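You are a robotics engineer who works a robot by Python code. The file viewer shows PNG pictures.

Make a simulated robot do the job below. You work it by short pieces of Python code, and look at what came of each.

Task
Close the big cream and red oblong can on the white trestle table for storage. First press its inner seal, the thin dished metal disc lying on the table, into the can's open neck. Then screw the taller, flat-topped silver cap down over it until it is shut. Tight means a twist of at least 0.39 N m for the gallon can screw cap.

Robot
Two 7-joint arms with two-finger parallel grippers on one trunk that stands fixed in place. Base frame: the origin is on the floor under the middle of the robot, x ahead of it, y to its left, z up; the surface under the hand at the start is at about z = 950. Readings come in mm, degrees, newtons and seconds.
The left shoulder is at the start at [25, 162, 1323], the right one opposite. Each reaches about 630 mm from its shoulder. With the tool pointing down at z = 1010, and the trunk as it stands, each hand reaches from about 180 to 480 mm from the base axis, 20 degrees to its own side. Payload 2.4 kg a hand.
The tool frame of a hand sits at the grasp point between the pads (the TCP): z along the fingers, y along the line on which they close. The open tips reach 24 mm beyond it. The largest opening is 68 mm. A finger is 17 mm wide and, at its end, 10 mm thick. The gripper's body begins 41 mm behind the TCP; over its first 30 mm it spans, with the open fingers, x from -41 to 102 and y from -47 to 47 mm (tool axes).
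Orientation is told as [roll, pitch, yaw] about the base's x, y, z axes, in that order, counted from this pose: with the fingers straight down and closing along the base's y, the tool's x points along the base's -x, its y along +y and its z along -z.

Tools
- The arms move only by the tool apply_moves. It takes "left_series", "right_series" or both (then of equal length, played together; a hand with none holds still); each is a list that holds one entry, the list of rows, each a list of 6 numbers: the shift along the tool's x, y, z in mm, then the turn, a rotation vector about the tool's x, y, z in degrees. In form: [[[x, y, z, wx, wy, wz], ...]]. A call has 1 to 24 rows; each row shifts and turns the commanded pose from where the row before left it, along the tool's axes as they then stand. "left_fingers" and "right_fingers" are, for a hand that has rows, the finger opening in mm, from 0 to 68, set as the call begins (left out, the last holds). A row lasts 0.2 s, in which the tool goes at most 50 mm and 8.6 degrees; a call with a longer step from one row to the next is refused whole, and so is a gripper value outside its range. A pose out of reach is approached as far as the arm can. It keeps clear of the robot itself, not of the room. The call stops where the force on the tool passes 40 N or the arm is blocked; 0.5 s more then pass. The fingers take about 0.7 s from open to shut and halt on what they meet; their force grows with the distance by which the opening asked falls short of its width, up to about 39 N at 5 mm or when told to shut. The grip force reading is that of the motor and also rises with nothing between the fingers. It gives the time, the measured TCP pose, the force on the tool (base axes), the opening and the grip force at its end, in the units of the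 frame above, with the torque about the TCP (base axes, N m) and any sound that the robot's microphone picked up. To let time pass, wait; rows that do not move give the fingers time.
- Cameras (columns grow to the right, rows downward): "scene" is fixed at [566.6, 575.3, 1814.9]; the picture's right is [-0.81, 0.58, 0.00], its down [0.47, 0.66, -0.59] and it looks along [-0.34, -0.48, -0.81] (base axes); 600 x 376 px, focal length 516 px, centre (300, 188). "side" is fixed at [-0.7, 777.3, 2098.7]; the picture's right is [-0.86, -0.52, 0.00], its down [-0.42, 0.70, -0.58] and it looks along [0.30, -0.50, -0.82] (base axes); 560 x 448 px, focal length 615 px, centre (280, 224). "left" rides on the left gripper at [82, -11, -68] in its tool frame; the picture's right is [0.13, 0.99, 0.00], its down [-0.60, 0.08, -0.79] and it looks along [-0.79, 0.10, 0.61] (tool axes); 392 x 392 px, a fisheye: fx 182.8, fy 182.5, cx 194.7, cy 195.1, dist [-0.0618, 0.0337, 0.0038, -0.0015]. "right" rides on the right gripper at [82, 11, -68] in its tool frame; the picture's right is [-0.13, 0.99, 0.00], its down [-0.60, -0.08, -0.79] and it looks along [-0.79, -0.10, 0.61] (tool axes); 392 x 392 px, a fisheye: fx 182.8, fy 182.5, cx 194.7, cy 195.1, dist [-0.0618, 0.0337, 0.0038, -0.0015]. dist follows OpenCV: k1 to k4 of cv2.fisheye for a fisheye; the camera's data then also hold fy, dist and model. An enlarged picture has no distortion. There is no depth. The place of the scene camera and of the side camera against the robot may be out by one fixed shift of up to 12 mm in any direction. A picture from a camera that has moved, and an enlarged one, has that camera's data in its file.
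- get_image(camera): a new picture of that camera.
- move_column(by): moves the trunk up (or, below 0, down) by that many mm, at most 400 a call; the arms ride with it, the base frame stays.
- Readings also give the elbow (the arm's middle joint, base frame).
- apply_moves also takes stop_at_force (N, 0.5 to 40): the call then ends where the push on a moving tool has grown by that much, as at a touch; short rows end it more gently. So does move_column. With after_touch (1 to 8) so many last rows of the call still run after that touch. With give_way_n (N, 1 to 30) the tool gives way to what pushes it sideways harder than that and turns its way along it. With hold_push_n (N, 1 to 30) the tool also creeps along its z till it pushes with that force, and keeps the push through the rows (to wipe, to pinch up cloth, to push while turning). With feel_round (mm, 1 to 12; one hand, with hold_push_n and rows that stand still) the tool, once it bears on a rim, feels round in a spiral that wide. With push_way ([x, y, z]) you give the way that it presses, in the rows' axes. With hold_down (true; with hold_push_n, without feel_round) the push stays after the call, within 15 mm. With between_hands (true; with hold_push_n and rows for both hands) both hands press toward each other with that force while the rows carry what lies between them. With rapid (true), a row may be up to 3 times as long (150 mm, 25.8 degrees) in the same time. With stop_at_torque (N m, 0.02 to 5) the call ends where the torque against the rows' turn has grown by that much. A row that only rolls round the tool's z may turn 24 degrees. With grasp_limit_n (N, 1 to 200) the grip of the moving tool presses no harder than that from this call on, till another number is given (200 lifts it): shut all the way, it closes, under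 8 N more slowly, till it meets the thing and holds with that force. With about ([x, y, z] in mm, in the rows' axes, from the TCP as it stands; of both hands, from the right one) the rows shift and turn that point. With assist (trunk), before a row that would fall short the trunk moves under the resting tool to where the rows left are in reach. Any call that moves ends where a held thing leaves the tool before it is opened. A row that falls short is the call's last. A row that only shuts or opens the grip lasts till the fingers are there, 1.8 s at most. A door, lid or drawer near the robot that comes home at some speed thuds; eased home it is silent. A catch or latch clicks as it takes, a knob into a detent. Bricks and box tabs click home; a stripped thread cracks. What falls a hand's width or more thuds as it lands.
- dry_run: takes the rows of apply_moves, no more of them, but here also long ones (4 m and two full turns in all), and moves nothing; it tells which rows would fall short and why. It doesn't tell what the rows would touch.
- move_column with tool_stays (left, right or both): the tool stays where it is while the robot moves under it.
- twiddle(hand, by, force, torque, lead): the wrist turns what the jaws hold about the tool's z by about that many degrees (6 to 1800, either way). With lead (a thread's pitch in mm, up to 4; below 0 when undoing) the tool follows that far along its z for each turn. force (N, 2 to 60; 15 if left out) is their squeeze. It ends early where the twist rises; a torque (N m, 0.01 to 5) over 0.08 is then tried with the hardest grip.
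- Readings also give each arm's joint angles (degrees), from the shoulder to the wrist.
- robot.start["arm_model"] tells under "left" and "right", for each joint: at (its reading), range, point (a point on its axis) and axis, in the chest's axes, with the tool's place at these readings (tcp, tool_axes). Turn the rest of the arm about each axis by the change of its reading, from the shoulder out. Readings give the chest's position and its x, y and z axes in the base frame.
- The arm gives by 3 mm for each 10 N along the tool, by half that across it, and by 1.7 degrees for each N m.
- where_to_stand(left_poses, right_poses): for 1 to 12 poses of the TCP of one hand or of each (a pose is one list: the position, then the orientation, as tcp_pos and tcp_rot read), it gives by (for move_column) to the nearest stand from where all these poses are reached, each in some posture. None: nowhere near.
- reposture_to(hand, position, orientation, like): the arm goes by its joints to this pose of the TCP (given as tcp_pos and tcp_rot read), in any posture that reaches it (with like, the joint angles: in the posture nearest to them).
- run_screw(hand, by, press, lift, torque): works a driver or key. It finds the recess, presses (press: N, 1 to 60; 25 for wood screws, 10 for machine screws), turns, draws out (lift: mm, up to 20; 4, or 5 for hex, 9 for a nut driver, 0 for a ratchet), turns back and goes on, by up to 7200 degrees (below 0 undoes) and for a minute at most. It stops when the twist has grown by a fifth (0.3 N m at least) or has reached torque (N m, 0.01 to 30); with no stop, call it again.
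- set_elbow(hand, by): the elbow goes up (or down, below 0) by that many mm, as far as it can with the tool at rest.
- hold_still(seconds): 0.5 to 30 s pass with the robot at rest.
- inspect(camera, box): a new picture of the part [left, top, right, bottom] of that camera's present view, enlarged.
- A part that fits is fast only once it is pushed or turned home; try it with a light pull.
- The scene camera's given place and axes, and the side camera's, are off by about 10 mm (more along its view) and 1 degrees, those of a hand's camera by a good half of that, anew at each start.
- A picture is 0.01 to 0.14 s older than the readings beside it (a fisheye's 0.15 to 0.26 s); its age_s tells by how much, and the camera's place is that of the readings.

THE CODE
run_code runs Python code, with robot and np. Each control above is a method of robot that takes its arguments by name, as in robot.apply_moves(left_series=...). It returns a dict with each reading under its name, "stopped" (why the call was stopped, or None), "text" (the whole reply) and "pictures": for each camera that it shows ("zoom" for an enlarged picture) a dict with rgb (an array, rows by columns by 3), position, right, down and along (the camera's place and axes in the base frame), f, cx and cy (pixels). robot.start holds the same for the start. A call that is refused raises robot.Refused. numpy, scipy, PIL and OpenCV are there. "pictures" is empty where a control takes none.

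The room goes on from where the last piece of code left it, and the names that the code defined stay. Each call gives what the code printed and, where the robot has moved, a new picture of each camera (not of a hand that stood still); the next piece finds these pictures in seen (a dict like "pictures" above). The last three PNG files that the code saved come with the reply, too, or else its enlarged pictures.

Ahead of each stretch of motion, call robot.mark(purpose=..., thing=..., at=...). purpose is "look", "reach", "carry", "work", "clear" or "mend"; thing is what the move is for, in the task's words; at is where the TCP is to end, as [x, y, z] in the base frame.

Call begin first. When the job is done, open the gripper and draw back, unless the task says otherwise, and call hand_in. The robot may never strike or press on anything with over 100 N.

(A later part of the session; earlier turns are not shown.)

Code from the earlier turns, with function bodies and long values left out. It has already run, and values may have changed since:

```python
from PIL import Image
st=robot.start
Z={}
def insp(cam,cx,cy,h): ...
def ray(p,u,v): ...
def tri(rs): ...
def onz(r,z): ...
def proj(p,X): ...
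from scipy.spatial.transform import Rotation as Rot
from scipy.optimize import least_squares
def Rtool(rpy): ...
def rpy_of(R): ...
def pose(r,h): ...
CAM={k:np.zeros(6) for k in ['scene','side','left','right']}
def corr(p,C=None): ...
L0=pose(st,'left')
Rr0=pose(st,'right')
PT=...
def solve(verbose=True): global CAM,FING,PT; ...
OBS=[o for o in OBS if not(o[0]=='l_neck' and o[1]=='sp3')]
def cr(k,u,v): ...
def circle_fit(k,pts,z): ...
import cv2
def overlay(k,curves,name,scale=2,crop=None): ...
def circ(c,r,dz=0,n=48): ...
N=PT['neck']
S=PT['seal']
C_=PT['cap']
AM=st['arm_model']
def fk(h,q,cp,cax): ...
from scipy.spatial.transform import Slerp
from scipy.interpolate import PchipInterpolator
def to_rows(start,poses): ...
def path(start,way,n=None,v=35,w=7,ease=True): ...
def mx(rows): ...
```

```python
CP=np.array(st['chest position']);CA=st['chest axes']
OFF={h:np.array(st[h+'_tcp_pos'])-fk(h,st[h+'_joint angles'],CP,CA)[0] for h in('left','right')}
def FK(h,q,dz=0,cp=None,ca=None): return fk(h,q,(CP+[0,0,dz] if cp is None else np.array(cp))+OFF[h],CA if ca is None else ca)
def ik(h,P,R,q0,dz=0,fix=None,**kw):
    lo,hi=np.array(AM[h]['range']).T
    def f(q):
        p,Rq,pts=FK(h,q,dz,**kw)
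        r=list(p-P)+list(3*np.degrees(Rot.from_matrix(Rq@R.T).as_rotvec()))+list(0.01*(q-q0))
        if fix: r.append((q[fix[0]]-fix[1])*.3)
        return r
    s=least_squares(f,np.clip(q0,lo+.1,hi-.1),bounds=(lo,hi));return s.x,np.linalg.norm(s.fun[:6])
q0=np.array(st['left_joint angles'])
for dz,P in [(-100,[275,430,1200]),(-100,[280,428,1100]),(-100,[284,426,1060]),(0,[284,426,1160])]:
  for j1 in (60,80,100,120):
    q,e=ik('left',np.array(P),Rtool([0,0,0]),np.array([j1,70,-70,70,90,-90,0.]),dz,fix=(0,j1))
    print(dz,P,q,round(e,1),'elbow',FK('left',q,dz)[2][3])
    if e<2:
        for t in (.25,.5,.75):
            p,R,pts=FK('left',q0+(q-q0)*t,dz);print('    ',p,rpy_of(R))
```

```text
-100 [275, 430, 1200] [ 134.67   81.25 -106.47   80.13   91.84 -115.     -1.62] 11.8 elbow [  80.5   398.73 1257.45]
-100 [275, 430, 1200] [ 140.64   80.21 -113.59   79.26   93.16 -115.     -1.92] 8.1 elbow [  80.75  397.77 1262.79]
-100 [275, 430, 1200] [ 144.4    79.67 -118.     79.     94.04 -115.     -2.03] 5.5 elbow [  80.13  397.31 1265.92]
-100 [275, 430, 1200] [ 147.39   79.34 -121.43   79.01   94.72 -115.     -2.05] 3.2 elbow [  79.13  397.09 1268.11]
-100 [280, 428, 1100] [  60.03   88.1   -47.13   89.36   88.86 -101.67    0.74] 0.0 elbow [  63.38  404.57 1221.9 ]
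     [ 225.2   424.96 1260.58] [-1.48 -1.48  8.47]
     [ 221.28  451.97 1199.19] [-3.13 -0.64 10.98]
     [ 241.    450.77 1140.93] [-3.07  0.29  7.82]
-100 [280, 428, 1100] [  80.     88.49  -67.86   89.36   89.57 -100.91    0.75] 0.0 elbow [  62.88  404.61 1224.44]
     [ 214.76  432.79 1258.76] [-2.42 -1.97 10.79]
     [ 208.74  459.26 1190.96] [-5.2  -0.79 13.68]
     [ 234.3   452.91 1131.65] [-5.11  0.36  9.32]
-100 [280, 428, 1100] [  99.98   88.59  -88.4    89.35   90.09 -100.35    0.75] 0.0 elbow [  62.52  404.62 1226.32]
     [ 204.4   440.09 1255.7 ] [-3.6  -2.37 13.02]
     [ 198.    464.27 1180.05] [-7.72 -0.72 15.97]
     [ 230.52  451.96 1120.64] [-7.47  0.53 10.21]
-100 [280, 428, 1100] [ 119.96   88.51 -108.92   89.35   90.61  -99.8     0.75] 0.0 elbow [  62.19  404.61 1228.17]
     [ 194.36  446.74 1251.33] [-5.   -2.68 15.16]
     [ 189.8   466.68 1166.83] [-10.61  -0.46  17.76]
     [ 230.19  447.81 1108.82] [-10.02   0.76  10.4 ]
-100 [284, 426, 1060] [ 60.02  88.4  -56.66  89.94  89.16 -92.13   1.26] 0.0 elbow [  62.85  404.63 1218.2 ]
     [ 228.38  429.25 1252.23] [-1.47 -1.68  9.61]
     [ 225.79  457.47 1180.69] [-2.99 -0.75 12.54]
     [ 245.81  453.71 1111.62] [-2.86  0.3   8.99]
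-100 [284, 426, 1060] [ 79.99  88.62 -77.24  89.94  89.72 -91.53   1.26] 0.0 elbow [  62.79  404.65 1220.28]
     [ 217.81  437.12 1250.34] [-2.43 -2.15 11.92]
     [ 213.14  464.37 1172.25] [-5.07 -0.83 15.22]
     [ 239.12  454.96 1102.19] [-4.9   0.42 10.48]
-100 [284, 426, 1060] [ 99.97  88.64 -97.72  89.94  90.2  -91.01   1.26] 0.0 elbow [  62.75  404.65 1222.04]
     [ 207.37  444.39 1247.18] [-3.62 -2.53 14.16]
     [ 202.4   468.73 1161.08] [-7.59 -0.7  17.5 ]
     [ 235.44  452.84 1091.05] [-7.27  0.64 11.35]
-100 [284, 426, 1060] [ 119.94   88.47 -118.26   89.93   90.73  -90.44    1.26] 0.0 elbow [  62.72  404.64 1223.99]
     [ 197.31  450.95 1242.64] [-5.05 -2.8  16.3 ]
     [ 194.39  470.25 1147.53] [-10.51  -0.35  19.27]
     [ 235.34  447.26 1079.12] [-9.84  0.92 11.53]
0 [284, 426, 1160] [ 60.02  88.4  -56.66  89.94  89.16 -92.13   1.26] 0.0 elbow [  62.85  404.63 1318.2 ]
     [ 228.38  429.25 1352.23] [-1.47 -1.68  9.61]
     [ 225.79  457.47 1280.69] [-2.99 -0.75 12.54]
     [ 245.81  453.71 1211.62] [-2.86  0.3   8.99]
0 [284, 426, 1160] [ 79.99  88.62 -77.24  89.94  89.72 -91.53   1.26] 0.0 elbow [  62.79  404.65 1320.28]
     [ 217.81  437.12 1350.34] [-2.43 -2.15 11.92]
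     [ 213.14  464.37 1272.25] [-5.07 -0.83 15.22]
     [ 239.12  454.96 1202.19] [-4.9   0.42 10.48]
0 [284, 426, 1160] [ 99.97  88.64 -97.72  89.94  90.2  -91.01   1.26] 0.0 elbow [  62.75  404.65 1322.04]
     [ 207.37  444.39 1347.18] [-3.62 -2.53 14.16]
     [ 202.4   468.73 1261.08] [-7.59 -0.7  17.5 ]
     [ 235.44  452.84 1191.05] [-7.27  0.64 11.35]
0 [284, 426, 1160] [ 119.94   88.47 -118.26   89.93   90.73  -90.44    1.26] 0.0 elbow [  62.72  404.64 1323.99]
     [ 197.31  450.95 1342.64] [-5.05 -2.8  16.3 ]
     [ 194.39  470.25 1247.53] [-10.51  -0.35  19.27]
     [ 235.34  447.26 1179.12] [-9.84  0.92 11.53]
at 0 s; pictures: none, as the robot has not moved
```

```python
for P in ([284,426,1040],[284,426,975],[389,362,1245]):
  for j1 in (30,50,70,90,110,130):
    q,e=ik('left',np.array(P),Rtool([0,0,0]),np.array([j1,70,-70,70,90,-90,0.]),0,fix=(0,j1))
    print(P,q,round(e,1),'elbow',FK('left',q,0)[2][3])
    if e<2 and P[2]==1040 and j1 in (50,70):
        for t in (.2,.4,.6,.8,.9):
            p,R,pts=FK('left',q0+(q-q0)*t,0);print('    ',p,rpy_of(R))
```

```text
[284, 426, 1040] [ 30.03  80.27 -46.46  82.61  83.41 -71.89  -0.34] 0.0 elbow [  75.25  398.69 1277.52]
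[284, 426, 1040] [ 50.    82.16 -70.52  82.61  87.39 -68.07  -0.02] 0.0 elbow [  79.65  399.74 1289.6 ]
     [ 242.83  431.33 1345.28] [-2.01 -2.54 10.54]
     [ 240.06  469.28 1266.02] [-3.26 -2.16 15.9 ]
     [ 245.66  478.25 1181.6 ] [-3.22 -0.77 15.77]
     [ 261.04  461.32 1103.53] [-2.1   0.22 10.27]
     [ 271.8   445.4  1069.62] [-1.18  0.28  5.68]
[284, 426, 1040] [ 69.97  82.53 -93.57  82.6   90.43 -65.19   0.04] 0.0 elbow [  83.49  399.92 1298.48]
     [ 234.54  438.09 1343.15] [-3.05 -2.99 12.65]
     [ 228.05  475.93 1257.64] [-5.42 -2.29 18.86]
     [ 235.9   479.29 1168.92] [-5.86 -0.53 18.31]
     [ 256.55  457.4  1093.31] [-4.16  0.41 11.59]
     [ 269.82  441.83 1063.6 ] [-2.42  0.34  6.31]
[284, 426, 1040] [  89.93   81.78 -116.77   82.6    93.71  -62.17   -0.08] 0.0 elbow [  87.99  399.55 1307.6 ]
[284, 426, 1040] [ 109.88   79.04 -141.64   82.6    98.91  -57.61   -0.67] 0.0 elbow [  95.7   397.9  1320.88]
[284, 426, 1040] [ 113.97   78.22 -147.     82.86  100.25  -56.33   -0.78] 0.6 elbow [  97.34  397.4  1324.72]
[284, 426, 975] [ 30.02  71.42 -53.37  71.19  80.85 -63.32  -4.11] 0.0 elbow [  90.96  386.17 1243.91]
[284, 426, 975] [ 49.97  73.89 -81.92  71.18  89.65 -56.44  -3.45] 0.0 elbow [ 102.01  388.75 1263.22]
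[284, 426, 975] [  69.92   73.32 -109.42   71.18   97.99  -50.38   -3.96] 0.0 elbow [ 113.79  388.2  1279.01]
[284, 426, 975] [  89.81   68.81 -139.85   71.18  111.17  -42.24   -6.88] 0.0 elbow [ 132.59  383.1  1298.13]
[284, 426, 975] [  93.85   67.04 -147.     71.48  115.39  -39.85   -8.14] 0.6 elbow [ 138.25  380.87 1303.6 ]
[284, 426, 975] [  94.1    67.26 -147.     71.84  114.85  -39.87   -7.74] 1.2 elbow [ 137.5   381.28 1304.03]
[389, 362, 1245] [  84.98   56.13  -54.3    65.71   72.91 -115.      4.49] 3.4 elbow [ 182.74  352.91 1319.48]
[389, 362, 1245] [  85.81   55.98  -55.41   65.11   73.31 -115.      4.36] 2.2 elbow [ 183.41  352.37 1321.18]
[389, 362, 1245] [  86.61   55.84  -56.51   64.53   73.71 -115.      4.22] 1.0 elbow [ 184.06  351.82 1322.85]
[389, 362, 1245] [  90.05   56.59  -62.73   64.03   77.17 -113.15    4.62] 0.0 elbow [ 182.34  353.03 1329.61]
[389, 362, 1245] [ 109.95   58.43  -97.91   64.02   95.24 -101.52    5.42] 0.0 elbow [ 171.67  356.39 1364.58]
[389, 362, 1245] [ 129.78   52.71 -135.68   64.02  115.65  -88.5     1.81] 0.0 elbow [ 167.36  345.39 1405.46]
at 0 s; pictures: none, as the robot has not moved
```

```python
robot.mark(purpose='reach',thing='inner seal',at=[284,426,975])
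cur=robot.reposture_to(hand='left',position=[284,426,1035],orientation=[0,0,0],like=[50,81.5,-71.5,82,87.5,-67,0])
print(cur['text'])
```

```text
time: 3.1
left_tcp_pos: [284.5, 426.1, 1035.5]
left_tcp_rot: [0.0, 0.2, 0.2]
left_wrist_force: [-0.5, 0.0, 0.6]
left_wrist_torque: [-0.01, 0.03, 0.01]
left_gripper_width: 68.0
left_finger_force: 0.1
left_joint angles: [48.4, 81.3, -69.3, 81.5, 86.8, -67.6, -0.1]
left_elbow: [75.5, 392.6, 1291.5]
right_tcp_pos: [366.0, 33.0, 1359.7]
right_tcp_rot: [-0.1, 0.1, 0.0]
right_wrist_force: [0.7, -0.4, -0.5]
right_wrist_torque: [0.0, -0.01, 0.0]
right_gripper_width: 68.1
right_finger_force: 0.1
right_joint angles: [115.7, -1.6, -75.0, 52.4, -77.9, 115.4, -120.0]
right_elbow: [241.1, -129.4, 1429.0]
trunk travel left (down, up): [-536.0, 313.0]
chest position: [9.9, 3.6, 1323.8]
chest axes: [[0.9997, -0.0001, -0.0255], [0.0, 1.0, -0.0028], [0.0255, 0.0028, 0.9997]]
at 3 s; pictures: scene, left, side
```

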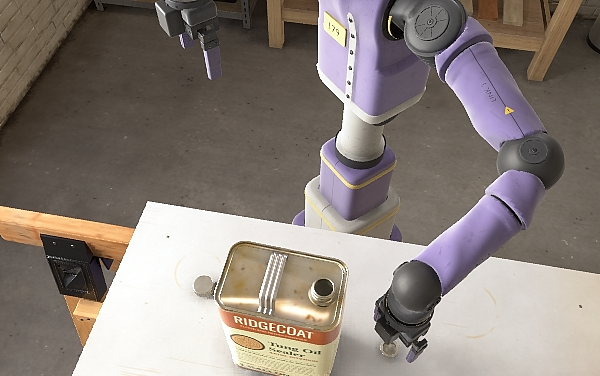

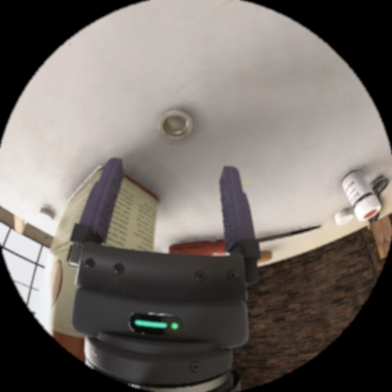

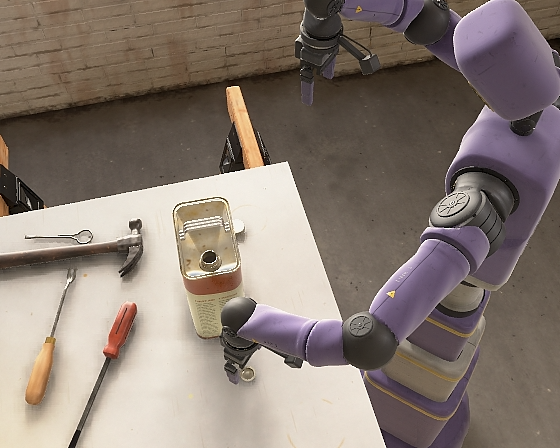

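```python
def zz(name,cam,cx,cy,h):
    p=robot.inspect(camera=cam,box=[int(cx-h),int(cy-h),int(cx+h),int(cy+h)])['pictures']['zoom'];p=dict(p);p['cam']=cam;Z[name]=p;return p
L1=pose(cur,'left')
zz('sc1','scene',402,340,30);zz('si1','side',242,364,26);zz('l1','left',177,124,32)
for k in ('sc1','si1','l1'):
    print(k,[ (n,proj(corr(Z[k]),PT[n])) for n in ('seal','sp1','sp2')],[proj(corr(Z[k]),L1[0]+L1[1]@np.array(l)) for l in ([-4.8,47.2,-35],[4.8,47.2,-35],[0,43.3,23.5])])
```

```text
sc1 [('seal', array([221.91, 237.02])), ('sp1', array([136.89, 235.88])), ('sp2', array([282.01, 220.64]))] [array([411.76, 253.41]), array([442.23, 230.02]), array([369.9, 306.4])]
si1 [('seal', array([332.66, 308.25])), ('sp1', array([304.07, 228.72])), ('sp2', array([390.48, 374.95]))] [array([159.54, 279.63]), array([199.29, 302.56]), array([209.35, 380.03])]
l1 [('seal', array([214.35, 231.99])), ('sp1', array([138.52, 289.04])), ('sp2', array([251.82, 117.77]))] [array([594.22, 900.89]), array([632.31, 870.19]), array([495.8, 478.6])]
at 3 s; pictures: 064_zoom.png, 065_zoom.png, 066_zoom.png
```

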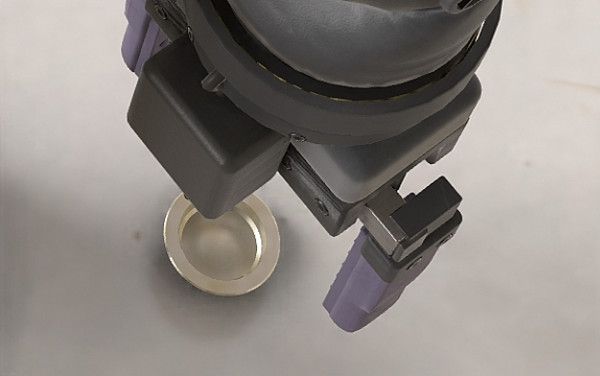

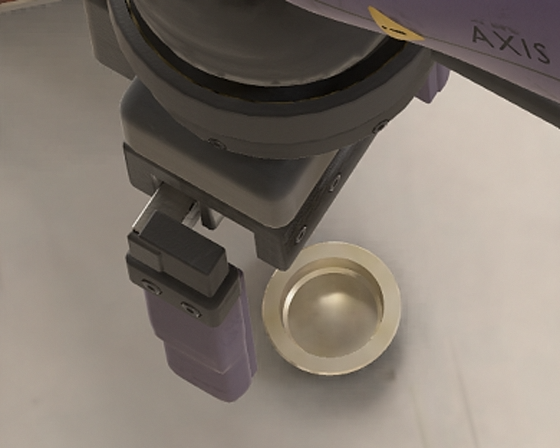

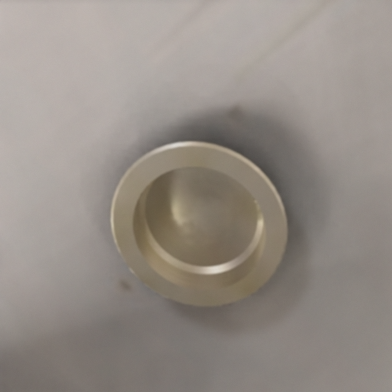

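```python
zz('l1a','left',113,170,28);zz('l1b','left',230,178,28)
for k,s in (('l1a',-1),('l1b',1)):
    print(k,[proj(corr(Z[k]),L1[0]+L1[1]@np.array(l)) for l in ([8.5,34*s,24],[-8.5,34*s,24],[8.5,44*s,24])])
```

```text
l1a [array([285.32, 133.05]), array([310.8 , 232.48]), array([199.01, 124.77])]
l1b [array([158.06, 105.04]), array([118.04, 218.62]), array([254.15, 114.27])]
at 3 s; pictures: 067_zoom.png, 068_zoom.png
```

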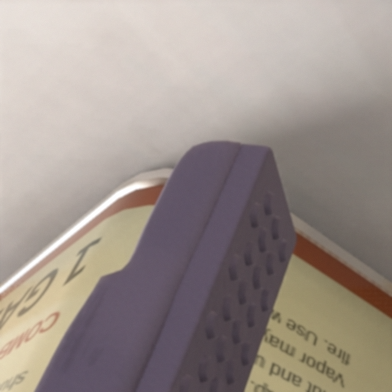

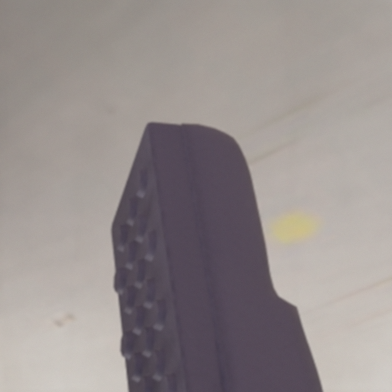

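```python
OBS+=[('sc1','sA',414,262,2,L1),('sc1','sB',446,238,2,L1),('si1','sA',151,287,2,L1),('si1','sB',191,310,2,L1),('si1','tip',200,388,3,L1),('sc1','tip',373,317,4,L1),
('l1','sp1',124,286,2,None),('l1','sp2',236,110,2,None),
('l1a','pN-',272,147,2,L1),('l1a','pF-',297,238,3,L1),('l1b','pN',148,122,2,L1),('l1b','pF',111,228,3,L1),('0_side','tc',288,162,1,None)]
CIRC=[('l1','seal',15.55,[(111,217),(188,141),(288,228),(208,306),(130,170),(262,172),(268,281),(132,270)],0.25)]
FING=np.array([4.8,13.2,-35,7.8,0.5,23.3])
def solve(verbose=True):
    global CAM,PT,FING
    names=list(PT);cams=list(CAM);nf=6
    def unpack(x):
        C={k:x[6*i:6*i+6] for i,k in enumerate(cams)}
        return C,x[24:27],x[27:27+nf],{n:x[27+nf+3*i:30+nf+3*i] for i,n in enumerate(names)}
    def res(x,show=False):
        C,sh,fg,P=unpack(x);r=[];cc={}
        def G(pic):
            if pic not in cc: cc[pic]=corr(Z[pic],C)
            return cc[pic]
        for pic,n,u,v,s,tp in OBS:
            if tp is None: X=P[n]
            else:
                hw=(tp[2] if len(tp)>2 else 68)/2
                sg=-1 if n.endswith('-') else 1
                loc={'sA':[-fg[0],hw+fg[1],fg[2]],'sB':[fg[0],hw+fg[1],fg[2]],'tip':[0,hw+9.3,23.],'pN':[fg[3],hw+fg[4],fg[5]],'pF':[-fg[3],hw+fg[4],fg[5]]}[n.rstrip('-')]
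                X=tp[0]+tp[1]@(np.array(loc)*[1,sg,1])
            e=proj(G(pic),X)-[u,v]
            if show and np.abs(e).max()>1.3*s: print(pic,n,e)
            r+=list(e/s)
        for pic,n,rad,pts,s in CIRC:
            e=np.array([np.linalg.norm((onz(ray(G(pic),*p),P[n][2])-P[n])[:2])-rad for p in pts])
            if show: print(pic,n,e)
            r+=list(e/s)
        for k in ['scene','side']:
            p=Z['0_'+k];M=np.array([p['right'],p['down'],p['along']]).T
            r+=list((C[k][:3]-M.T@sh)/[7,7,11])+list(C[k][3:]/0.7)
        r+=list(sh/5)
        for k in ['left','right']: r+=list(C[k][:3]/10)+list(C[k][3:]/0.5)
        r+=[(P['sp1'][2]-P['tc'][2])/0.5,(P['sp2'][2]-P['tc'][2])/0.5,(P['sp1'][2]-950)/8,(fg[3]-8)/1,(fg[4]-.4)/.4,(fg[5]-23.6)/.5]
        return np.array(r)
    x0=np.r_[np.concatenate([CAM[k] for k in cams]),0,0,0,FING,np.concatenate([PT[n] for n in names])]
    s=least_squares(res,x0,loss='soft_l1',f_scale=2)
    CAM,sh,FING,PT=unpack(s.x)
    cov=np.linalg.inv(s.jac.T@s.jac);sd=np.sqrt(np.diag(cov))
    if verbose: res(s.x,True)
    print(CAM,sh,FING,s.cost)
    for i,n in enumerate(names): print(n,PT[n],sd[27+nf+3*i:30+nf+3*i])
solve()
S=PT['seal']
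overlay('l1',[circ(S,15.55),circ(S,11.7),circ(S,11.7,-5)],'o1.png',3,(80,110,320,340))
```

```text
si1 tip [ 1.45 -3.93]
l1 seal [ 0.07  0.08  0.08 -0.02 -0.26 -0.1  -0.01 -0.11]
{'scene': array([-7.5 ,  3.91, -5.25, -0.11, -0.4 , -1.03]), 'side': array([-3.41, -1.34,  5.95, -0.33,  0.26,  0.26]), 'left': array([16.65, -3.86,  0.51,  0.31, -0.53,  0.06]), 'right': array([-0.99, -4.72, 15.66, -0.17, -0.17, -0.18])} [ 3.38 -0.35 -0.59] [  4.81  13.74 -35.18   7.86   0.19  23.25] 13.730819801010878
neck [ 387.94  361.19 1208.17] [0.29 0.39 0.72]
seal [283.29 423.88 955.96] [0.35 0.19 0.66]
cap [487.32 147.85 963.54] [0.68 0.91 1.76]
sp1 [300.19 409.41 950.28] [0.42 0.32 0.8 ]
sp2 [264.89 428.59 950.04] [0.39 0.29 0.84]
sp3 [ 416.43  338.99 1191.35] [0.51 0.78 1.49]
tc [490.35 -82.92 950.15] [1.62 1.8  0.85]
at 3 s; pictures: o1.png
```

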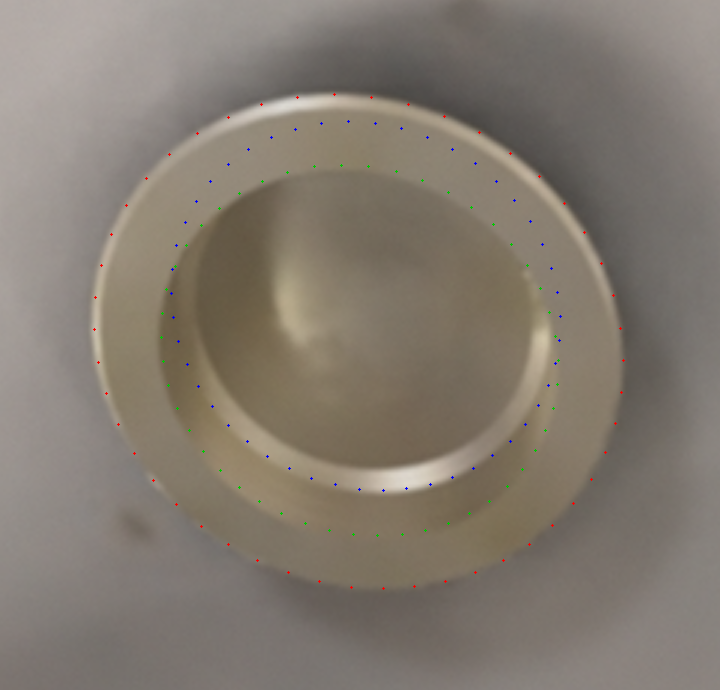

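```python
def brief(r,hs=('left',)):
    print('t',r['time'],'stopped',r['stopped'])
    for h in hs: print(h,r[h+'_tcp_pos'],r[h+'_tcp_rot'],'F',r[h+'_wrist_force'],'T',r[h+'_wrist_torque'],'w',r[h+'_gripper_width'],r[h+'_finger_force'],'q',r[h+'_joint angles'],'el',r[h+'_elbow'])
    for l in r['text'].split('\n'):
        if not l.startswith(('left_','right_','time','trunk','chest axes')): print('  ',l)
DOWN=Rtool([0,0,0])
s=pose(cur,'left')
rows=to_rows(s,[([283.8,425,1022],DOWN),([283.3,423.9,1002],DOWN),([283.3,423.9,988],DOWN),([283.3,423.9,980],DOWN),([283.3,423.9,977],DOWN),([283.3,423.9,975.5],DOWN)])
cur=robot.apply_moves(left_series=[rows],left_fingers=42);brief(cur)
zz('l2','left',172,172,45);zz('si2','side',245,368,26)
```

```text
t 4.7 stopped None
left [284.4, 424.3, 975.5] [-0.2, -0.1, -0.3] F [-0.6, 0.7, -0.5] T [0.0, -0.01, -0.01] w 42.0 0.0 q [42.3, 73.6, -71.4, 71.6, 86.7, -58.4, -3.7] el [91.6, 386.2, 1259.2]
   left joints allow a turn about the tool's z of: [160.0, -170.0]
   chest position: [10.1, 3.5, 1323.8]
at 5 s; pictures: scene, left, side, 070_zoom.png, 071_zoom.png
```

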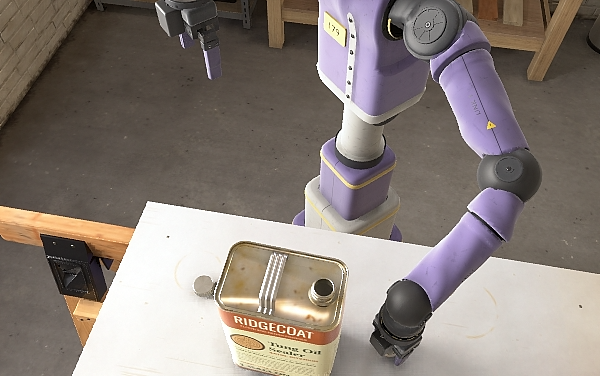

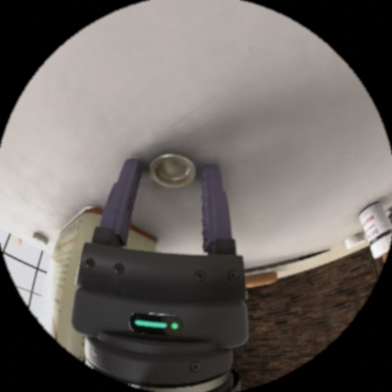

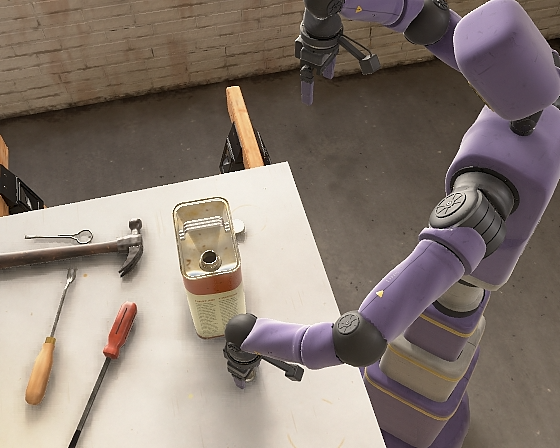

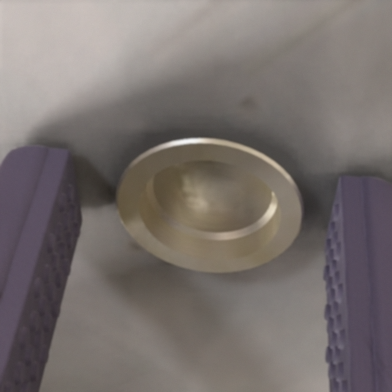

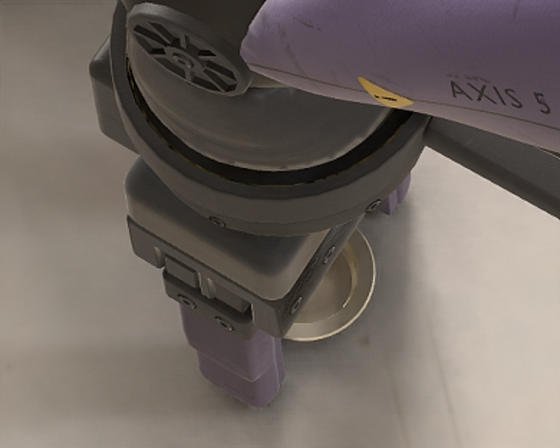

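```python
L2=pose(cur,'left')+(42.0,)
print(proj(corr(Z['l2']),PT['sp2']),[proj(corr(Z['si2']),L2[0]+L2[1]@np.array(l)) for l in ([-4.8,21+13.74,-35.2],[4.8,21+13.74,-35.2])])
OBS+=[('si2','sA',187,302,2,L2),('si2','sB',225,324,2,L2),('l2','sp2',248,104,2,None),('l2','pN-',69,149,2,L2),('l2','pN',339,176,2,L2)]
CIRC+=[('l2','seal',15.55,[(116,199),(197,138),(303,211),(220,273),(140,155),(272,160),(283,253),(145,250)],0.25)]
solve()
S=PT['seal']
print(L2[1].T@(S-L2[0]))
overlay('l2',[circ(S,15.55),circ(S,11.7,0.4),circ(S,11.7,-5)],'o1.png',3,(50,110,360,300))
```

```text
[244.49 103.91] [array([182.66, 301.06]), array([220.47, 323.53])]
si1 tip [ 3.37 -4.53]
l1a pN- [-1.67 -2.81]
l1b pN [-0.26 -2.73]
si2 sA [-2.62 -0.77]
si2 sB [-2.76 -0.29]
l2 pN- [8.25 5.98]
l2 pN [3.02 3.82]
l1 seal [ 0.3   0.05 -0.02  0.18 -0.13 -0.23  0.02  0.17]
l2 seal [-0.32  0.22  0.07  0.01  0.    0.27  0.11 -0.11]
{'scene': array([-7.46,  3.65, -5.17, -0.14, -0.4 , -1.03]), 'side': array([-2.89, -1.22,  5.99, -0.33,  0.22,  0.29]), 'left': array([16.82, -3.5 ,  0.25,  0.31, -0.54,  0.13]), 'right': array([-0.75, -4.85, 16.04, -0.16, -0.16, -0.17])} [ 3.2  -0.45 -0.59] [  4.81  13.83 -34.96   8.02   0.28  23.05] 34.43849077654852
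neck [ 388.07  361.4  1208.26] [0.29 0.38 0.73]
seal [283.55 424.22 955.66] [0.34 0.16 0.62]
cap [487.49 148.09 963.33] [0.68 0.9  1.74]
sp1 [300.42 409.69 950.29] [0.41 0.31 0.78]
sp2 [265.09 429.03 950.08] [0.38 0.25 0.74]
sp3 [ 416.56  339.2  1191.38] [0.51 0.78 1.5 ]
tc [490.46 -82.49 950.17] [1.61 1.78 0.8 ]
[ 0.88 -0.01 19.84]
at 5 s; pictures: o1.png
```

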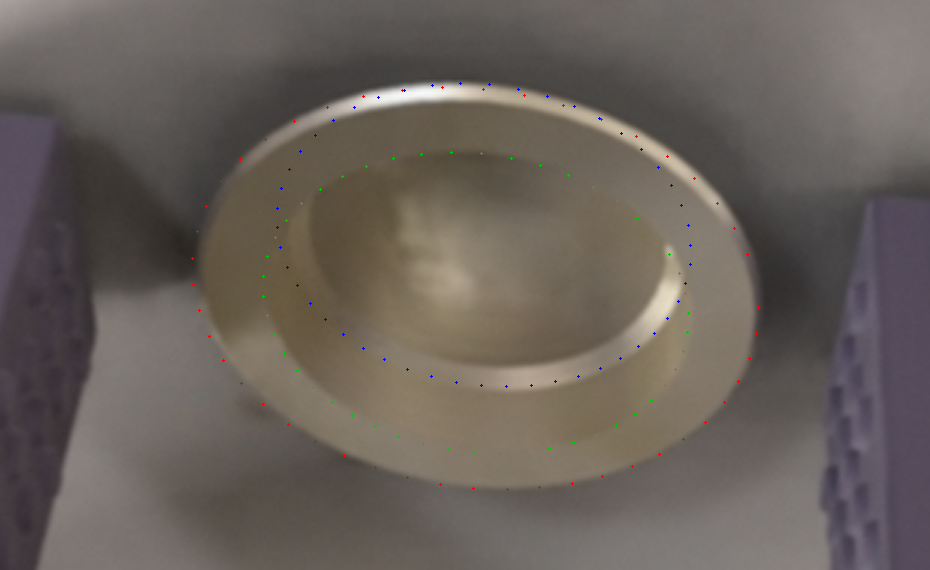

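```python
cur=robot.apply_moves(left_series=[[[0.7,0,0,0,0,0],[0,0,0,0,0,0],[0,0,0,0,0,0],[0,0,0,0,0,0]]],left_fingers=0,grasp_limit_n=16);brief(cur)
zz('l3','left',172,172,36);
```

```text
t 6.5 stopped None
left [283.9, 424.2, 975.2] [-0.1, -0.2, -0.1] F [0.2, 0.4, 0.1] T [-0.01, 0.01, 0.01] w 29.6 13.5 q [42.2, 73.7, -71.4, 71.8, 86.5, -58.3, -3.4] el [91.9, 382.7, 1258.2]
   left joints allow a turn about the tool's z of: [160.0, -170.0]
   chest position: [10.1, 3.5, 1323.8]
at 7 s; pictures: scene, left, side, 074_zoom.png
```

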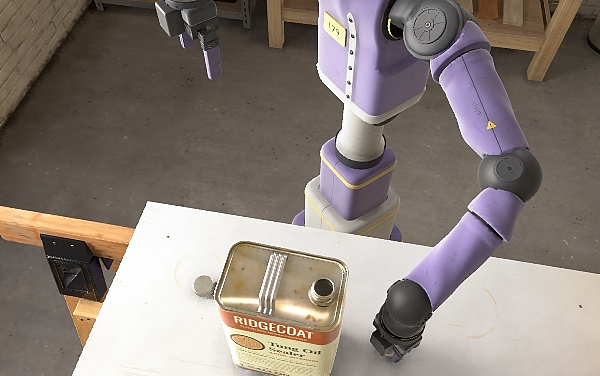

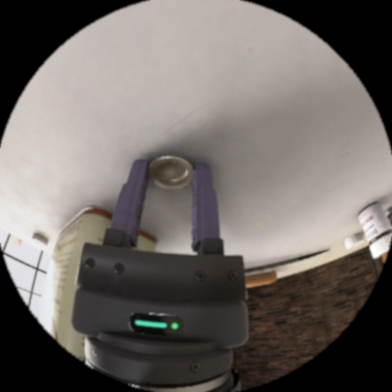

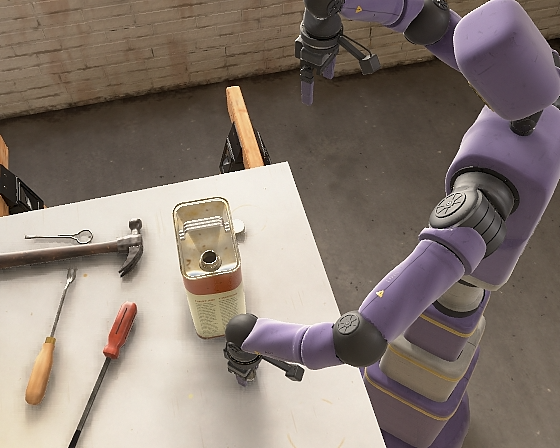

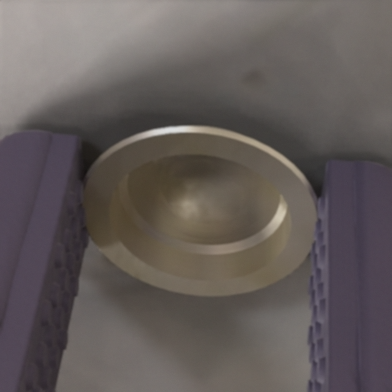

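```python
L3=pose(cur,'left')
s=pose(cur,'left');N=PT['neck']
ps=path(s,[([285,424,1100],DOWN),([298,416,1210],DOWN),([340,390,1254],DOWN),([N[0],N[1],1256],DOWN)],v=38)
rows=to_rows(s,ps);print(np.array([p for p,_ in ps]),mx(rows))
d=robot.dry_run(left_series=[rows])['text'];print(d)
if 'fall short:' not in d:
    robot.mark(purpose='carry',thing='inner seal',at=[float(N[0]),float(N[1]),1230])
    cur=robot.apply_moves(left_series=[rows]);brief(cur)
    zz('l4','left',173,160,40);zz('si4','side',208,250,26);zz('sc4','scene',330,285,30)
```

```text
[[ 283.92  424.2   989.3 ]
 [ 284.03  424.18 1017.45]
 [ 284.34  424.12 1052.55]
 [ 284.8   424.04 1087.56]
 [ 285.87  423.57 1123.21]
 [ 289.08  421.59 1160.2 ]
 [ 294.43  418.22 1194.57]
 [ 304.4   412.02 1224.21]
 [ 329.09  396.69 1250.07]
 [ 356.39  380.13 1255.17]
 [ 378.11  367.26 1255.92]
 [ 388.07  361.4  1256.  ]] (12, np.float64(38.9055482663691), np.float64(0.0689009696898965))
every row is in reach
t 10.3 stopped None
left [388.2, 361.3, 1257.0] [0.2, 0.1, -0.2] F [0.6, -0.5, 0.5] T [0.0, 0.02, 0.01] w 29.6 14.1 q [112.6, 58.0, -99.0, 63.8, 95.7, -103.0, 5.3] el [164.4, 352.4, 1374.3]
   left joints allow a turn about the tool's z of: [170.0, -170.0]
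   chest position: [12.1, 1.8, 1323.4]
at 10 s; pictures: scene, left, side, 078_zoom.png, 079_zoom.png, 080_zoom.png
```

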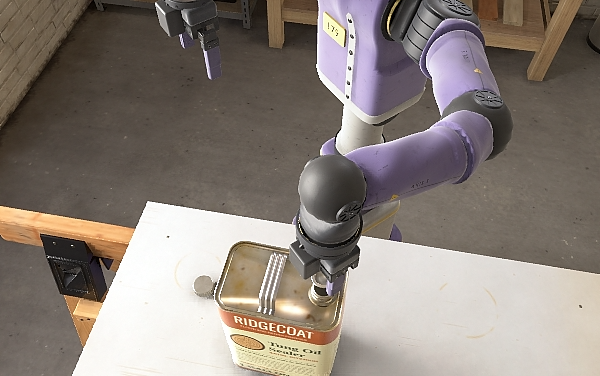

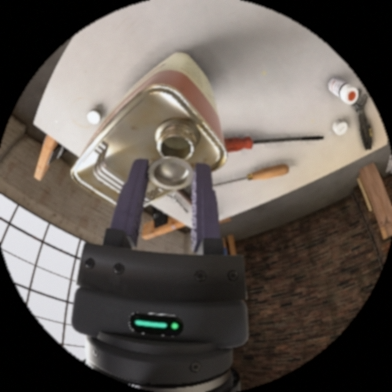

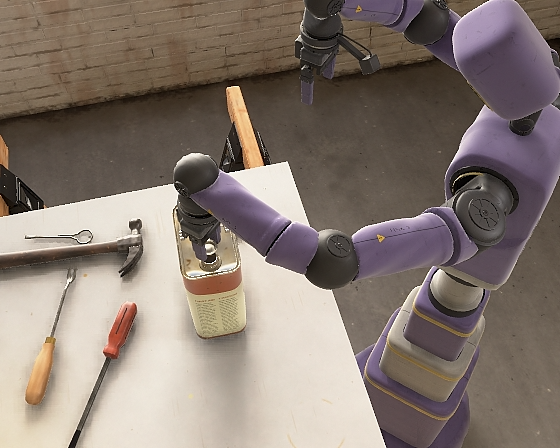

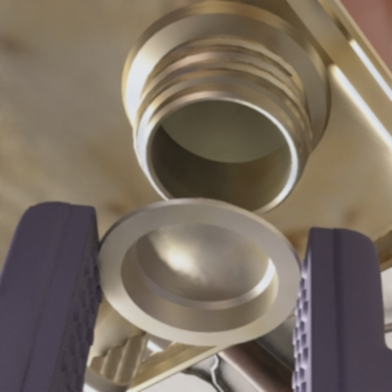

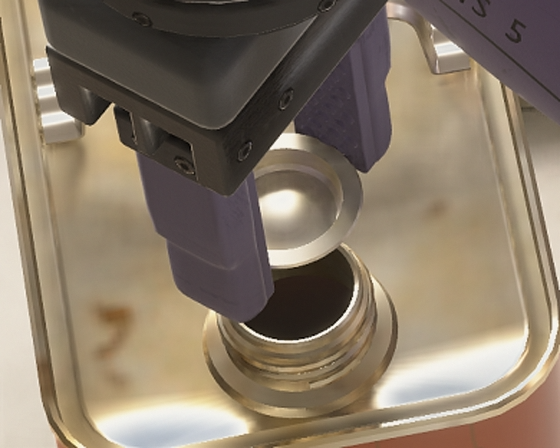

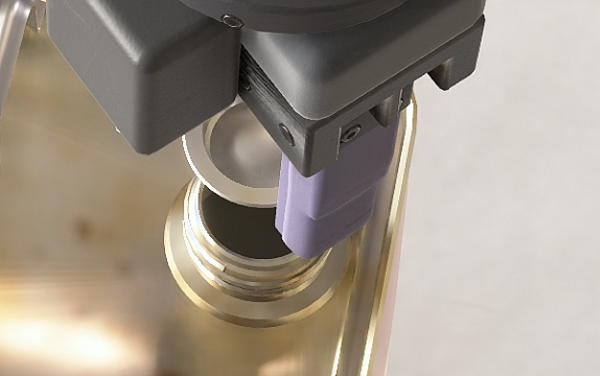

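```python
L4=pose(cur,'left')
def fitc(obs,c0,rad=None,r0=15):
    def f(x):
        rr=rad if rad else x[3]
        return [np.linalg.norm((onz(cr(k,*p),x[2])-x[:3])[:2])-rr for k,pts in obs for p in pts]
    s=least_squares(f,np.r_[c0] if rad else np.r_[c0,r0]);return s.x,s.fun
sx,e=fitc([('l4',[(121,267),(194,222),(280,281),(207,332),(140,237),(255,240),(262,315),(143,308)]),('si4',[(342,200),(287,151),(290,251),(325,165),(328,234)]),('sc4',[(204,138),(256,187),(220,171),(211,116)])],L4[0]+[0,0,-19.5],r0=11.6)
print('seal inner',sx,e,L4[1].T@(sx[:3]-L4[0]))
nx,e=fitc([('l4',[(146,153),(215,99),(293,163),(165,115),(270,117),(277,198),(160,188)]),('si4',[(294,339),(355,283),(338,321),(256,329)]),('sc4',[(201,207),(256,259),(218,244),(288,250)])],N,r0=12)
print('neck inner',nx,e,N)
cs=[circ(sx,sx[3]),circ(sx,15.4),circ(nx,nx[3]),circ(nx,13.6)]
overlay('l4',cs,'o1.png',3,(80,70,330,360));overlay('si4',cs,'o2.png',3,(190,110,410,390));overlay('sc4',cs,'o3.png',3,(150,80,370,320))
```

```text
seal inner [ 388.1   361.03 1239.72   11.78] [ 0.37 -0.58 -0.4   0.38 -0.07 -0.54 -0.19  0.17  0.41 -0.66  0.31 -0.25
  0.94  0.34 -0.09  0.4  -0.55] [ 0.07 -0.33 17.28]
neck inner [ 388.35  361.76 1210.98   12.64] [ 0.1  -0.79 -0.28 -0.41 -0.47 -0.09  0.24  0.78  0.26  1.02 -0.19 -0.43
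  0.32  0.45 -0.51] [ 388.07  361.4  1208.26]
at 10 s; pictures: o1.png, o2.png, o3.png
```

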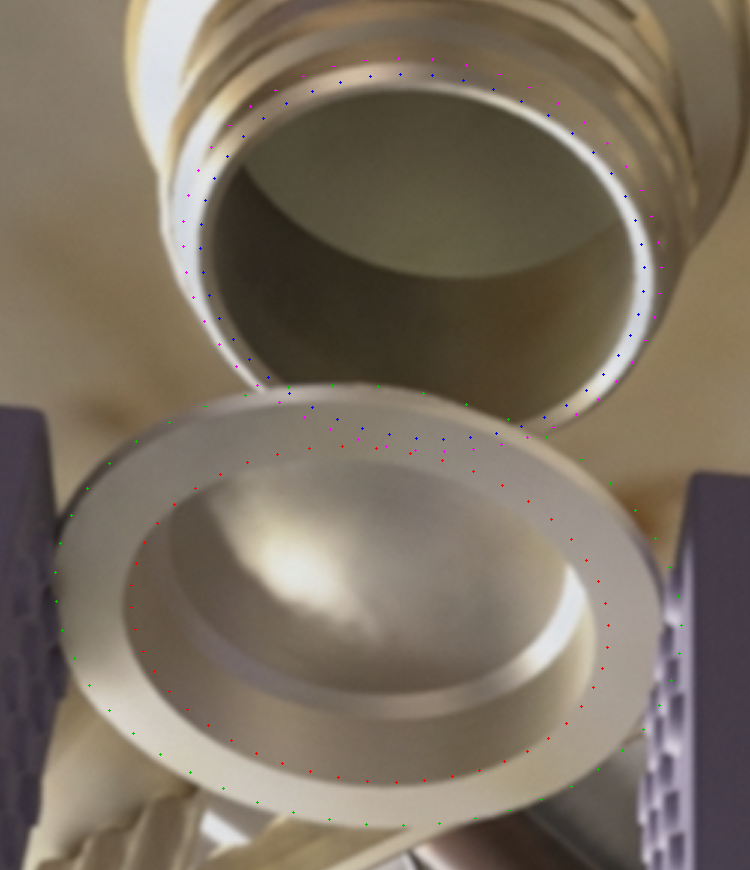

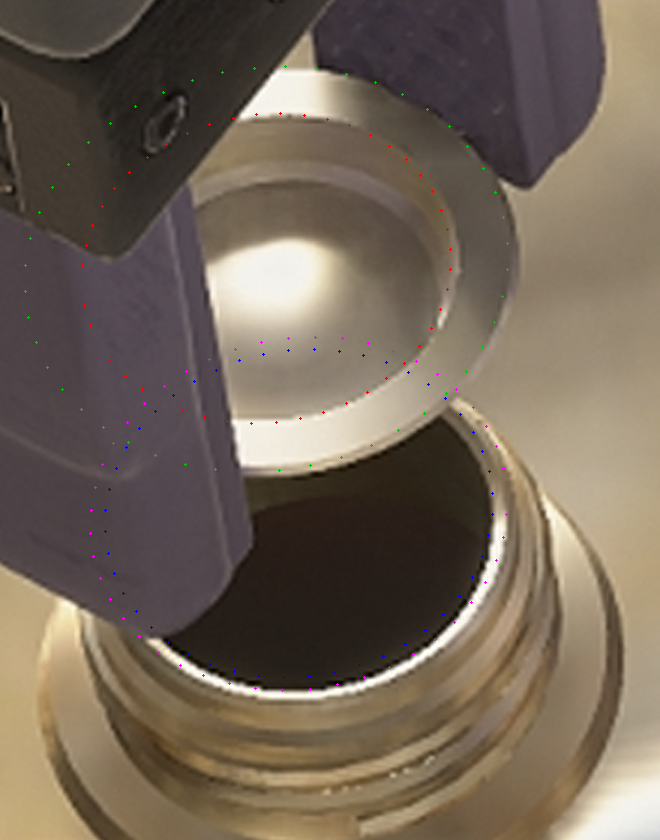

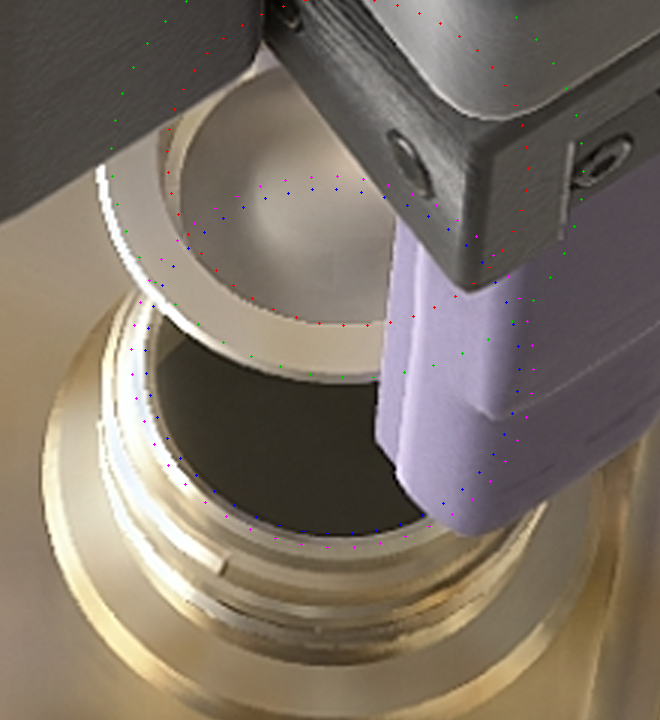

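```python
SE={'l4':[(121,267),(194,222),(279,281),(207,332),(140,237),(255,240),(262,315),(143,308)],'si4':[(343,198),(287,149),(283,250),(325,165),(326,234)],'sc4':[(203,138),(256,187),(220,171),(211,114)]}
NE={'l4':[(151,153),(213,99),(291,163),(167,117),(268,117),(277,196),(165,188)],'si4':[(290,340),(354,283),(336,320),(254,329),(343,250)],'sc4':[(202,207),(256,259),(218,243),(286,254)]}
zs=1238.5
def cz(k,pts,z,r):
    P=np.array([onz(cr(k,*p),z)[:2] for p in pts]);return least_squares(lambda x:np.linalg.norm(P-x,axis=1)-r,N[:2]).x
for k in SE: print(k,circle_fit(k,SE[k],zs),circle_fit(k,NE[k],zs-29))
for dz in (27,28,29,30):
    print(dz,[cz(k,NE[k],zs-dz,12.3)-cz(k,SE[k],zs,11.7) for k in SE])
```

```text
l4 [389.76 360.61  11.84] [389.71 361.8   12.18]
si4 [387.91 360.23  11.53] [388.13 361.55  12.39]
sc4 [389.68 360.49  10.42] [389.07 362.23  11.55]
27 [array([-1.4 ,  1.29]), array([-0.91,  2.15]), array([0.71, 1.88])]
28 [array([-0.69,  1.24]), array([-0.49,  1.69]), array([0.42, 1.54])]
29 [array([0.03, 1.2 ]), array([-0.08,  1.22]), array([0.13, 1.19])]
30 [array([0.75, 1.16]), array([0.34, 0.76]), array([-0.15,  0.85])]
at 10 s; pictures: none, as the robot has not moved
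```

```python
TN=np.array([388.2,362.5])
s=pose(cur,'left');Rg=L3[1]
rows=to_rows(s,[([*TN,1247],Rg),([*TN,1239.5],Rg),([*TN,1237],Rg)])
cur=robot.apply_moves(left_series=[rows]);brief(cur)
s=pose(cur,'left')
err=TN-s[0][:2];print('err',err)
if np.linalg.norm(err)<1.5:
    rows=to_rows(s,[([*TN,z],s[1]) for z in np.linspace(s[0][2]-0.5,1228.5,9)])
    cur=robot.apply_moves(left_series=[rows],stop_at_force=5);brief(cur)
zz('l5','left',173,165,36);zz('si5','side',208,256,22);zz('sc5','scene',326,289,24);
```

```text
t 11.1 stopped None
left [386.5, 361.2, 1236.8] [-0.2, -0.3, -0.3] F [-1.1, -0.5, -0.1] T [-0.02, 0.01, -0.05] w 29.6 13.8 q [109.8, 60.1, -98.8, 66.6, 95.5, -99.7, 6.1] el [161.9, 358.9, 1366.9]
   left joints allow a turn about the tool's z of: [170.0, -160.0]
   chest position: [12.1, 2.0, 1323.4]
err [1.7 1.3]
at 11 s; pictures: scene, left, side, 083_zoom.png, 084_zoom.png, 085_zoom.png
```

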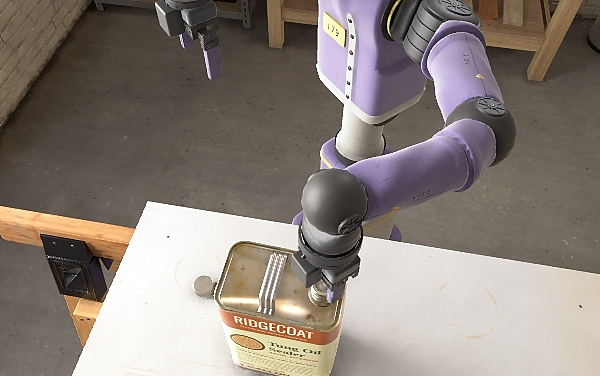

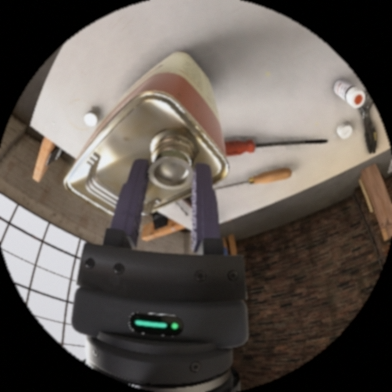

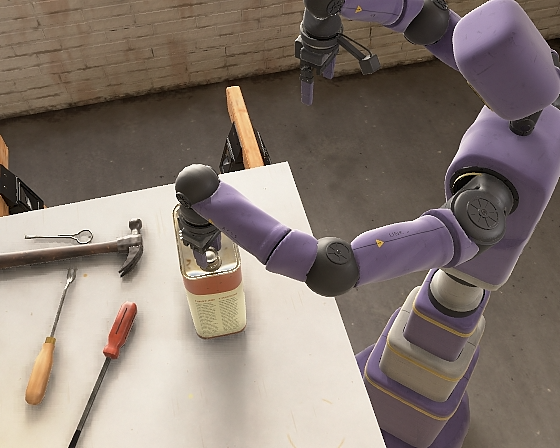

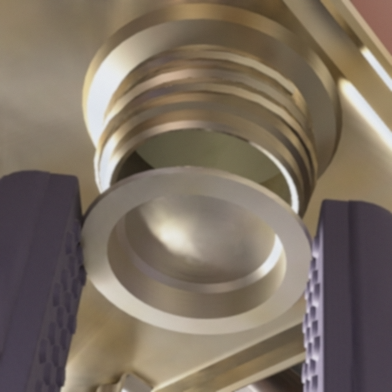

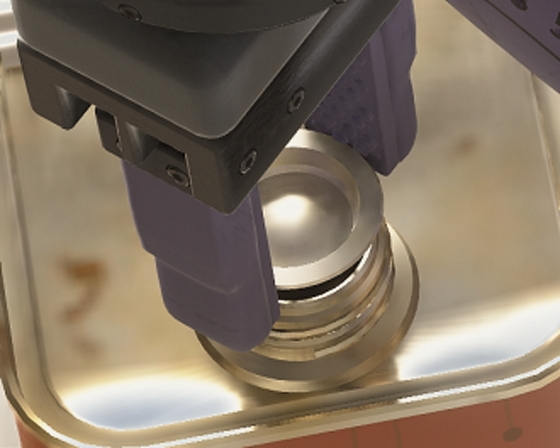

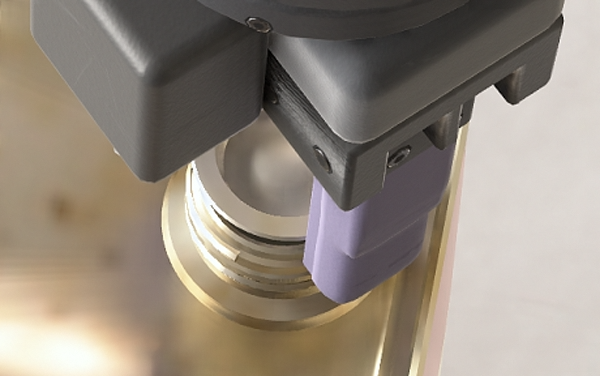

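```python
SE5={'l5':[(107,246),(191,194),(285,259),(204,318),(130,211),(258,213),(266,299),(132,292)],'si5':[(362,206),(297,148),(292,267),(341,166),(341,248)],'sc5':[(223,155),(287,217),(243,195),(232,130)]}
NE5={'l5':[(201,127),(293,204),(135,152),(262,150),(119,178),(285,177)]}
nk={'l':cz('l4',NE['l4'],1209.5,12.3),'si':cz('si4',NE['si4'],1209.5,12.3),'sc':cz('sc4',NE['sc4'],1209.5,12.3)}
print(nk,cz('l5',NE5['l5'],1209.5,12.3))
for dz in (8,8.5,9,9.5):
    print(dz,[nk[k[:-1]]-cz(k,SE5[k],1209.5+dz,11.7) for k in SE5])
```

```text
{'l': array([389.77, 361.81]), 'si': array([388.02, 361.57]), 'sc': array([388.2 , 361.85])} [386.54 363.17]
8 [array([ 0.49, -1.09]), array([-0.1 ,  0.26]), array([ 1.98, -0.95])]
8.5 [array([ 1.01, -1.13]), array([0.12, 0.02]), array([ 1.83, -1.13])]
9 [array([ 1.53, -1.17]), array([ 0.33, -0.22]), array([ 1.69, -1.31])]
9.5 [array([ 2.05, -1.2 ]), array([ 0.54, -0.46]), array([ 1.54, -1.49])]
at 11 s; pictures: none, as the robot has not moved
```

```python
L5=pose(cur,'left')
dS=(L5[0]+L5[1]@[0,0,19])-(L4[0]+L4[1]@[0,0,19]);print(dS)
for k in ('l3','l4','l5'):
    Lp={'l3':L3,'l4':L4,'l5':L5}[k]
    print(k,Lp[1].T@(Z[k]['position']-Lp[0]),Lp[1].T@Z[k]['along']*100,Lp[1].T@Z[k]['right']*100,Z[k]['f'],Z[k]['cx'],Z[k]['cy'])
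for i,(k,crop) in enumerate([('l',(60,70,340,350)),('si',(220,110,440,400)),('sc',(150,80,390,330))]):
    s4=np.r_[cz(k+'4',SE[k+'4'],zs,11.7),zs]+dS;n4=np.r_[nk[k],1209.5]
    overlay(k+'5',[circ(s4,11.7),circ(s4,15.4),circ(n4,12.3),circ(n4,13.6)],f'o{i+1}.png',3,crop)
```

```text
[ -1.57  -0.23 -20.2 ]
l3 [ 84.55 -11.07 -67.38] [-78.65   9.95  60.95] [12.66 99.2   0.14] 918.3 321.4 324.1
l4 [ 82.88 -11.85 -69.1 ] [-78.68  10.28  60.86] [12.99 99.16  0.04] 796.9 304.5 369.4
l5 [ 81.4   -9.37 -67.99] [-78.64  10.46  60.89] [13.26 99.12  0.09] 906.9 316.2 361.4
at 11 s; pictures: o1.png, o2.png, o3.png
```

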